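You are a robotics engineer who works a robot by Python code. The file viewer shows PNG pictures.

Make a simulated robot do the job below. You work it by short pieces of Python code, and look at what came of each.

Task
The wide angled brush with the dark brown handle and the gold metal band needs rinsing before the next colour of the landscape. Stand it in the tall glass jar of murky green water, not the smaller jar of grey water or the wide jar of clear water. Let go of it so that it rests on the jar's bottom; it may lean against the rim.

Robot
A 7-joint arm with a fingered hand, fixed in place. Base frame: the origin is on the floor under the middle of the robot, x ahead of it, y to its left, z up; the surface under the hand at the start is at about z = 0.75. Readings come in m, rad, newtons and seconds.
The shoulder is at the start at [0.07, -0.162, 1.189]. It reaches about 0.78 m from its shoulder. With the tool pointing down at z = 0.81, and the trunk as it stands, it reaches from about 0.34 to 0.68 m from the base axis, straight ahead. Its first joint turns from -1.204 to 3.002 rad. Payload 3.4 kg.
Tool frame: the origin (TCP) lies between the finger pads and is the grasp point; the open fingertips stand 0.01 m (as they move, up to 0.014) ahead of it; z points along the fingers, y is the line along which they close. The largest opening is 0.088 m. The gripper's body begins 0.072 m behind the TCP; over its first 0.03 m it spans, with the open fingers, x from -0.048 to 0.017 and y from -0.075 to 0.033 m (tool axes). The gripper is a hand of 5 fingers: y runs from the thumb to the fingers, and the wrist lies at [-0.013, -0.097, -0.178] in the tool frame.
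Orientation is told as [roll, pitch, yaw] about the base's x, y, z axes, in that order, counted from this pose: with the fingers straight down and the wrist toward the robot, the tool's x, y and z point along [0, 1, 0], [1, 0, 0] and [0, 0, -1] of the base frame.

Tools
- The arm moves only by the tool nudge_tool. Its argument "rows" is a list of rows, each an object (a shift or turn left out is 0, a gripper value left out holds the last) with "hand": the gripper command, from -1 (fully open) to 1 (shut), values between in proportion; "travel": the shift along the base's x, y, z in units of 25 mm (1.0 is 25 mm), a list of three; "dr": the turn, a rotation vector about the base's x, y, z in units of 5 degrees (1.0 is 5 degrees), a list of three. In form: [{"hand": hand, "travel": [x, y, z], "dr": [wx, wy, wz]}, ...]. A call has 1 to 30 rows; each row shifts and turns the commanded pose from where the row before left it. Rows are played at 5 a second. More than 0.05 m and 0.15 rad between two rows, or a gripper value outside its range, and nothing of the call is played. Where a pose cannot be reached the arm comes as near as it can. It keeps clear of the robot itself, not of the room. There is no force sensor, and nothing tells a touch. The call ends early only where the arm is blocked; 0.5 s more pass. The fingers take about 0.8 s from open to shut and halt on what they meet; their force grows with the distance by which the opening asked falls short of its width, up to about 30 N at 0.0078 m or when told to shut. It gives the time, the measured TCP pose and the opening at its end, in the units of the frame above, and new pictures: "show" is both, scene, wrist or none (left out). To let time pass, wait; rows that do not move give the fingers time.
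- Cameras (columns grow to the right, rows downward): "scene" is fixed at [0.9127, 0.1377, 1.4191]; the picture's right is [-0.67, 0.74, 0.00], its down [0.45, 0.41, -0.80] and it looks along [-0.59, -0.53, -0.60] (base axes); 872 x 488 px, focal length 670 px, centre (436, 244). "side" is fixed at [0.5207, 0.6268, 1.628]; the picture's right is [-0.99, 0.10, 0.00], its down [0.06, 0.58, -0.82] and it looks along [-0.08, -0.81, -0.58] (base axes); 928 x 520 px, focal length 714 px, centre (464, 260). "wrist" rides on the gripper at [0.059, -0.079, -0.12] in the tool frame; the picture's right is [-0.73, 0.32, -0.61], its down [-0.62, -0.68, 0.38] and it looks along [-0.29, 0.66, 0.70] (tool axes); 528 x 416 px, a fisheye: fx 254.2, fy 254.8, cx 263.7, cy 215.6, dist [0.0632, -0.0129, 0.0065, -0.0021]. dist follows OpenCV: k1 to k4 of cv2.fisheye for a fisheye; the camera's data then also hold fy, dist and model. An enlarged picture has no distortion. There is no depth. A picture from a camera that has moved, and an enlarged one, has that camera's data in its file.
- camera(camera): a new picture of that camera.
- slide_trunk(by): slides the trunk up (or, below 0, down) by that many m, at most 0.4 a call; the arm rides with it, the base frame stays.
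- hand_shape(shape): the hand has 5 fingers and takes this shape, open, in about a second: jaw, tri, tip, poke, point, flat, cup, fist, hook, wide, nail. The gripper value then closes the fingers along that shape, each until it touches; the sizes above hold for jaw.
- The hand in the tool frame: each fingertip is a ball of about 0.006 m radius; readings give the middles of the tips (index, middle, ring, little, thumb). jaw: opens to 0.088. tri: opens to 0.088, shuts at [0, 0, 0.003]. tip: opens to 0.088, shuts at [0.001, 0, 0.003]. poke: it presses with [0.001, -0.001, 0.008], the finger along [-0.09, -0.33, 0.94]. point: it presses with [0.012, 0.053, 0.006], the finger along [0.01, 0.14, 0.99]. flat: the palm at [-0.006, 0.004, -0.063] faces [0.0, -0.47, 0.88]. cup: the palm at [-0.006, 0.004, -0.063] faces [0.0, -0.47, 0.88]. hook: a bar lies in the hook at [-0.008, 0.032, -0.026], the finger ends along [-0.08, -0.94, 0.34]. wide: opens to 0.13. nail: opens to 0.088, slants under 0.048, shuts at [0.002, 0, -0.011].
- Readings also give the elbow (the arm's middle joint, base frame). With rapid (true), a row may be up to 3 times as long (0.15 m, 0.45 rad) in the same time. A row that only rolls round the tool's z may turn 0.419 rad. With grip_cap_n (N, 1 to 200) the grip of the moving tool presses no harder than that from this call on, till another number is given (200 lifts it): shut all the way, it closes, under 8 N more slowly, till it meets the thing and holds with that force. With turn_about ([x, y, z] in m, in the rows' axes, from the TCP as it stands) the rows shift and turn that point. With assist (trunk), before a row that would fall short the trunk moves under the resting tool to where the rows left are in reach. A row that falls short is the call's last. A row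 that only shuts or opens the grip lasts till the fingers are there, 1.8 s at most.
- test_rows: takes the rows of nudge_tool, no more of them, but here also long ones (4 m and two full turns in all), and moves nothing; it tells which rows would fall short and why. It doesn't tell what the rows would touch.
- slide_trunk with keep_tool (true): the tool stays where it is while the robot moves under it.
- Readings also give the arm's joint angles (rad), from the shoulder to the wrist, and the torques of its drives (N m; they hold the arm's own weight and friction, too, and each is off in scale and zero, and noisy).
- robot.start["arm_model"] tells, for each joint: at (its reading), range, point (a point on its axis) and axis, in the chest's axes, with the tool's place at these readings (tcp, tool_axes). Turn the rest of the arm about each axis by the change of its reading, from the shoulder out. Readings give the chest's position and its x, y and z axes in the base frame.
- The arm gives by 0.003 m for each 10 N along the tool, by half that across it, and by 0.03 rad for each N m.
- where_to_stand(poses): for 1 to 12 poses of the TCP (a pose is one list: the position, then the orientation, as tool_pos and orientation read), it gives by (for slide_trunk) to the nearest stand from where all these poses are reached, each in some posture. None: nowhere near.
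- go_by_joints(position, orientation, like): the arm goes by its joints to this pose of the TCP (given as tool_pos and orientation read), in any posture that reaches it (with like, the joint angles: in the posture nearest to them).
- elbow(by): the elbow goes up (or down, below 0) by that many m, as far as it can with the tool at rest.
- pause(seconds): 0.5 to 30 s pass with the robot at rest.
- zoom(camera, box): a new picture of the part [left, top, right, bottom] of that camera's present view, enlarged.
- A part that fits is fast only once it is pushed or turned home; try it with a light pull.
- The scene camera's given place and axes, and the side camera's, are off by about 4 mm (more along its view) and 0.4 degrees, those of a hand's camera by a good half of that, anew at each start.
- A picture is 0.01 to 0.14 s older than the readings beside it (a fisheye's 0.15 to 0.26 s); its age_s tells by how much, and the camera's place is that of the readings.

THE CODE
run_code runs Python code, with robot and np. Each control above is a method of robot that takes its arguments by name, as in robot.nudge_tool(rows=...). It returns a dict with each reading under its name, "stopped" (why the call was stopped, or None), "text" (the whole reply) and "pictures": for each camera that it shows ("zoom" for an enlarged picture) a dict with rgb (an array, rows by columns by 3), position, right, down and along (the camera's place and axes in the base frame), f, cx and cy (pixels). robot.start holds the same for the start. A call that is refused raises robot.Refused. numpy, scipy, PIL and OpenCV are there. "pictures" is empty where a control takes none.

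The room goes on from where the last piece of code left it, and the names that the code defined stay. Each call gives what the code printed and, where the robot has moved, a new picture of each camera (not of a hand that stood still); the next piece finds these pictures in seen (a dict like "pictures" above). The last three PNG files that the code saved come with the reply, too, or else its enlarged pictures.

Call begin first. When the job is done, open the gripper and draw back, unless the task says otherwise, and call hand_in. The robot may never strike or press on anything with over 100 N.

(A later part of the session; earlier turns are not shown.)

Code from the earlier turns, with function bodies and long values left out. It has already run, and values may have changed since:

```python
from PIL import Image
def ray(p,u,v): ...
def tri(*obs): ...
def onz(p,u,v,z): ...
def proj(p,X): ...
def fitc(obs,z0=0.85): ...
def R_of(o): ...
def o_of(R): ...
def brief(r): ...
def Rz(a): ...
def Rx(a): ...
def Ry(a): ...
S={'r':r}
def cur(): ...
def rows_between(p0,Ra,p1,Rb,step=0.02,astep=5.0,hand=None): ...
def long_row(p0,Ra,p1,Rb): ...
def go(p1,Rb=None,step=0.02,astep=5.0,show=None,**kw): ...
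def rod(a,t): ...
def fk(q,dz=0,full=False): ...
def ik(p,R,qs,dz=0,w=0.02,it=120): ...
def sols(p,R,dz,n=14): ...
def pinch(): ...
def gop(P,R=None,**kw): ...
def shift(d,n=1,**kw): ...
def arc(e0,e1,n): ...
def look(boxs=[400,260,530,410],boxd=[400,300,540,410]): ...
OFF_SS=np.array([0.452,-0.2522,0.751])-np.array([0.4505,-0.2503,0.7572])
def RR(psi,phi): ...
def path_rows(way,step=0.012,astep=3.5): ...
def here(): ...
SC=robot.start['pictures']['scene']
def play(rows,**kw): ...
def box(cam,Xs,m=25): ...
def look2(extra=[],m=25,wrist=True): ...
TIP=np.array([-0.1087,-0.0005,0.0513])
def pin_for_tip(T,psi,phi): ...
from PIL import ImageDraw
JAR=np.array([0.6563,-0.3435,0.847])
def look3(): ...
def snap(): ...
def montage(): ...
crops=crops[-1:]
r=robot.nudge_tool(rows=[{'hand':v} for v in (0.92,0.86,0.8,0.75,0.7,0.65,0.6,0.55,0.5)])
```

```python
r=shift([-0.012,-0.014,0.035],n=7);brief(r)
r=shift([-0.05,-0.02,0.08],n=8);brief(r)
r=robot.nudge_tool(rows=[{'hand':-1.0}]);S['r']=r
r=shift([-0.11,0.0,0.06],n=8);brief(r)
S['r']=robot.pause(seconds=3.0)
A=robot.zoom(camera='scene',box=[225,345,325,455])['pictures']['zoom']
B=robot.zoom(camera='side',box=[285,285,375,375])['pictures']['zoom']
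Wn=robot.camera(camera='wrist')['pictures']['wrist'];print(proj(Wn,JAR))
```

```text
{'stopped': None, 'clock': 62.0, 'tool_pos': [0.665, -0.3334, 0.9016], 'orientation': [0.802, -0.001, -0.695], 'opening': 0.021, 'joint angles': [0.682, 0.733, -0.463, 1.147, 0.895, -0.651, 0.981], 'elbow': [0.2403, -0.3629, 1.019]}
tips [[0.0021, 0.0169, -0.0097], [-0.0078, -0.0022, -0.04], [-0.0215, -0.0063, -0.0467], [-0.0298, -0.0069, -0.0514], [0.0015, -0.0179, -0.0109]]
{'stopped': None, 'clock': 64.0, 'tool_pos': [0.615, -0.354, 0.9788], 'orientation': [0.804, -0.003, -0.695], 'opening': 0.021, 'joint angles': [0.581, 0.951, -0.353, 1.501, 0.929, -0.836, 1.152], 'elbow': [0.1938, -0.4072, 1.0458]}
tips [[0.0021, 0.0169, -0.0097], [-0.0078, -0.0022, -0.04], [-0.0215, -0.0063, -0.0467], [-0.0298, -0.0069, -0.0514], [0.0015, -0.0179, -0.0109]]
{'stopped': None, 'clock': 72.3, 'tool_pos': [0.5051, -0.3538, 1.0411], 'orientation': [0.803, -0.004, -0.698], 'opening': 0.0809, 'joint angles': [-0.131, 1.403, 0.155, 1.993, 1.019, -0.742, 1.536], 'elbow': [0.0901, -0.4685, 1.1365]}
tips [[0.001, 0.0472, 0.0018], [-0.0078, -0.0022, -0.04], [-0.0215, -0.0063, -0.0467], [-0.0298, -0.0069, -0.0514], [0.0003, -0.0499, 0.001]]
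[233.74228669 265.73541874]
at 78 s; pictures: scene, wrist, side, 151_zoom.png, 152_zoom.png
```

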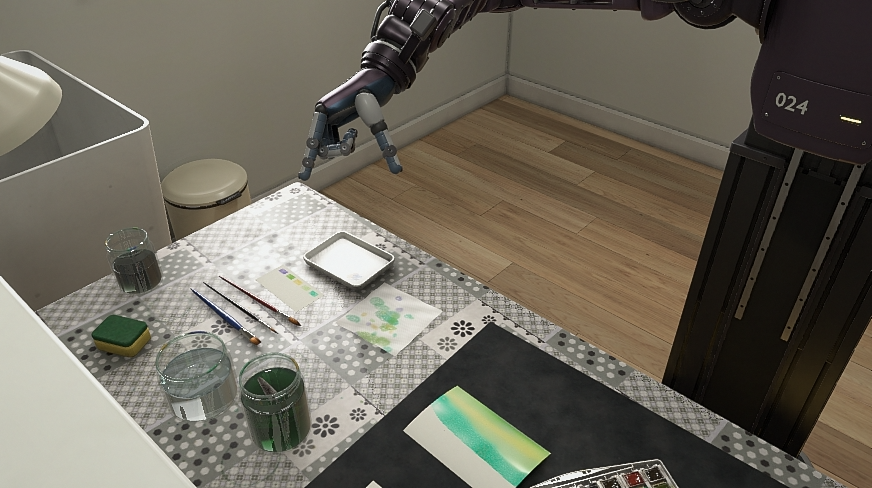

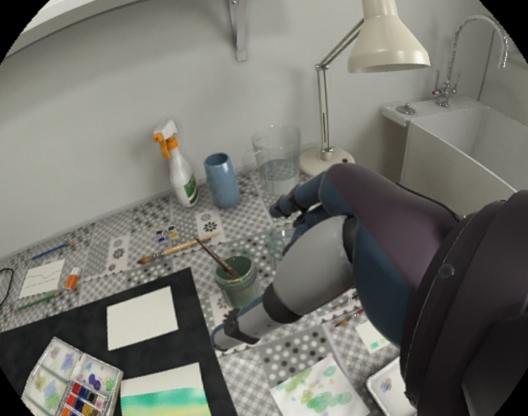

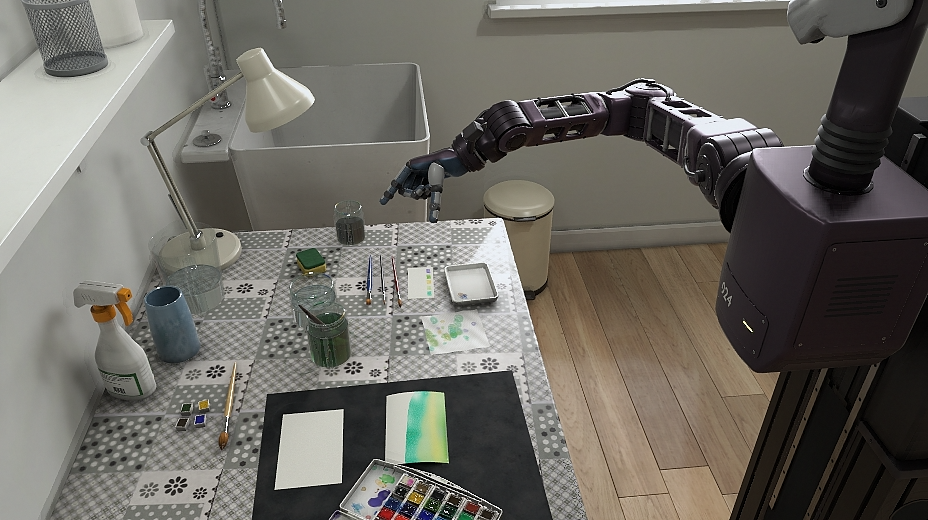

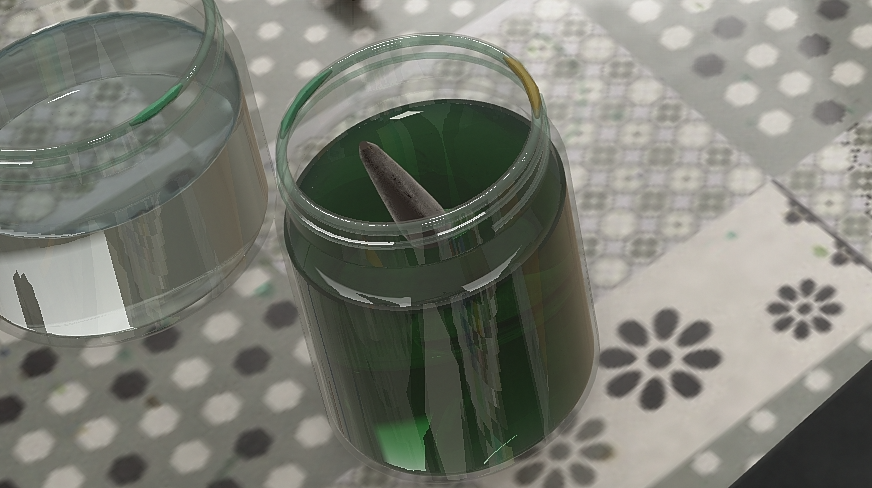

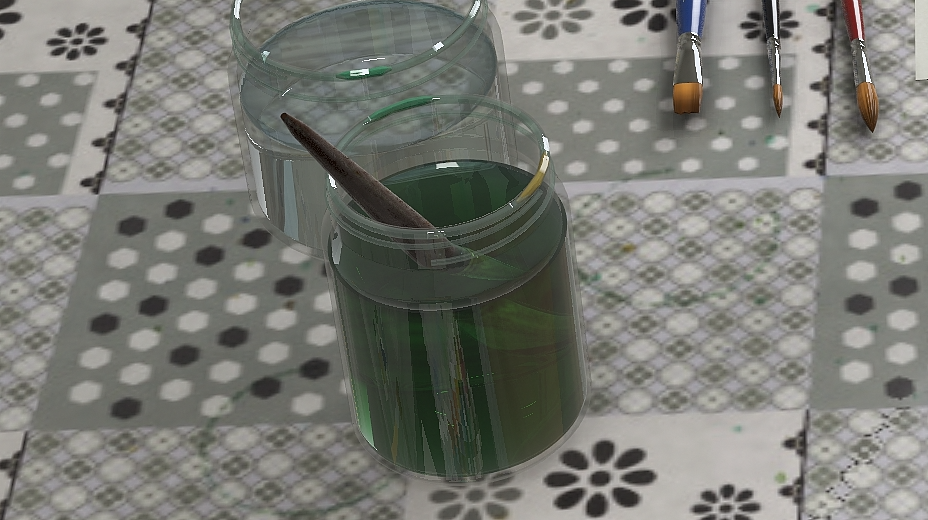

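```python
E,e=tri((A,365,146),(B,285,117));E=E-OFF_SS;print('end',E.round(4),e)
def plane(c,a,b):
    n=np.cross(ray(c,*a)[1],ray(c,*b)[1]);return n/np.linalg.norm(n)
WF=robot.zoom(camera='wrist',box=[180,220,275,315])['pictures']['zoom']
d=np.cross(plane(A,(365,146),(421,217)),plane(B,(285,117),(412,226)));d/=np.linalg.norm(d);d*=-np.sign(d[2])
print('dir',d.round(3),'lean',np.degrees(np.arccos(-d[2])).round(1),'tip',(E+0.1738*d).round(4),'jar',JAR)
now=robot.camera(camera='scene')['pictures']['scene']['rgb'];now2=robot.camera(camera='side')['pictures']['side']['rgb']
M=Image.new('RGB',(1400,520))
M.paste(Image.fromarray(SC['rgb']).crop((290,220,570,428)).resize((700,520),Image.LANCZOS),(0,0))
M.paste(Image.fromarray(now).crop((290,220,570,428)).resize((700,520),Image.LANCZOS),(700,0));M.save('cmp.png')
Image.fromarray(WF['rgb']).save('wf.png')
Image.fromarray(robot.zoom(camera='side',box=[400,300,520,400])['pictures']['zoom']['rgb']).save('t.png')
```

```text
end [ 0.6915 -0.3005  0.9043] [0.0026, 0.0026]
dir [-0.315 -0.398 -0.862] lean 30.5 tip [ 0.6368 -0.3697  0.7545] jar [ 0.6563 -0.3435  0.847 ]
at 82 s; pictures: cmp.png, wf.png, t.png
```

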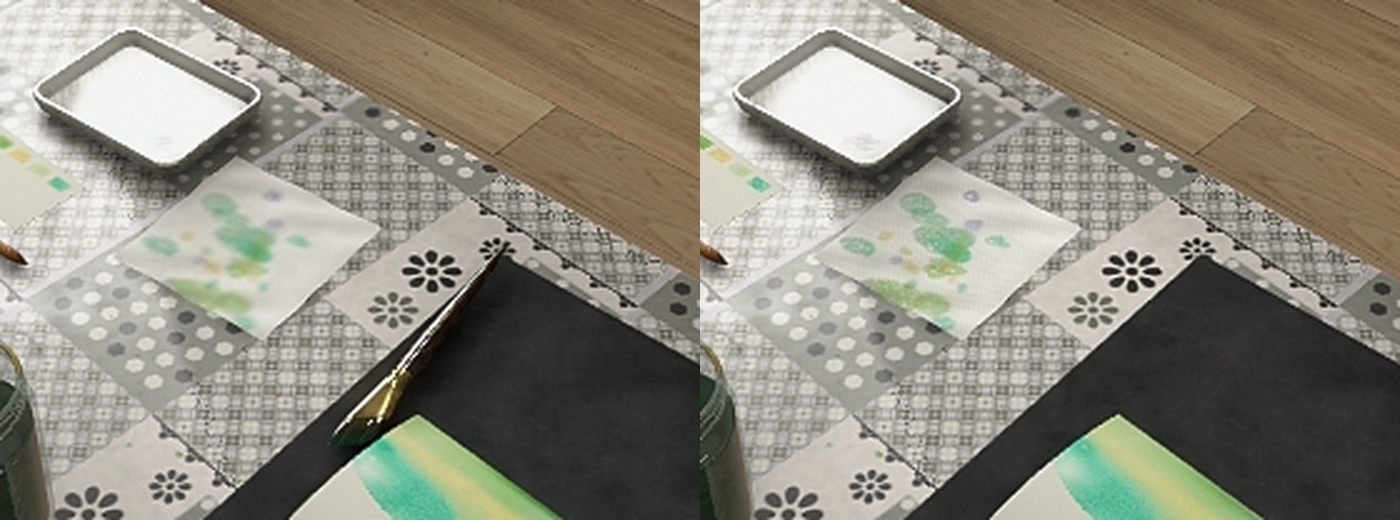

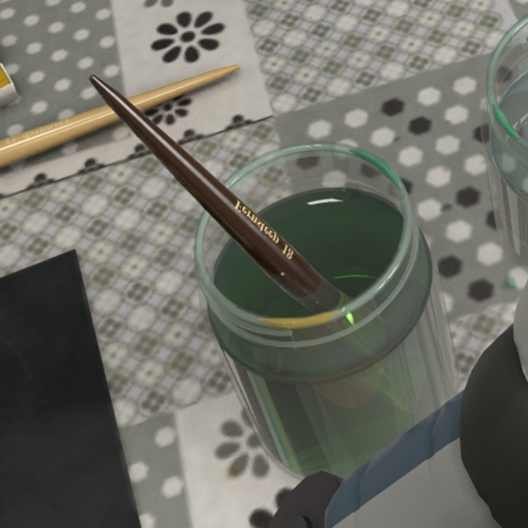

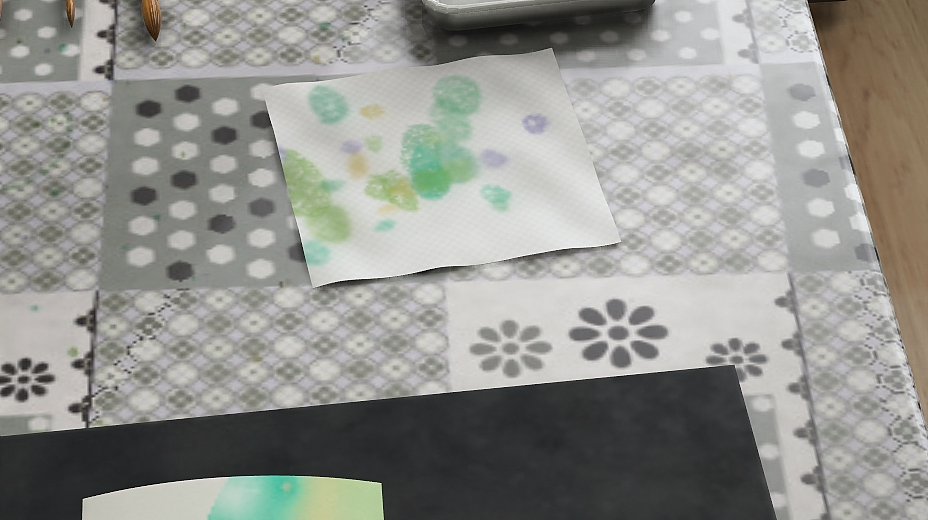

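Request:
hand_in()

```text
Handed in.
```

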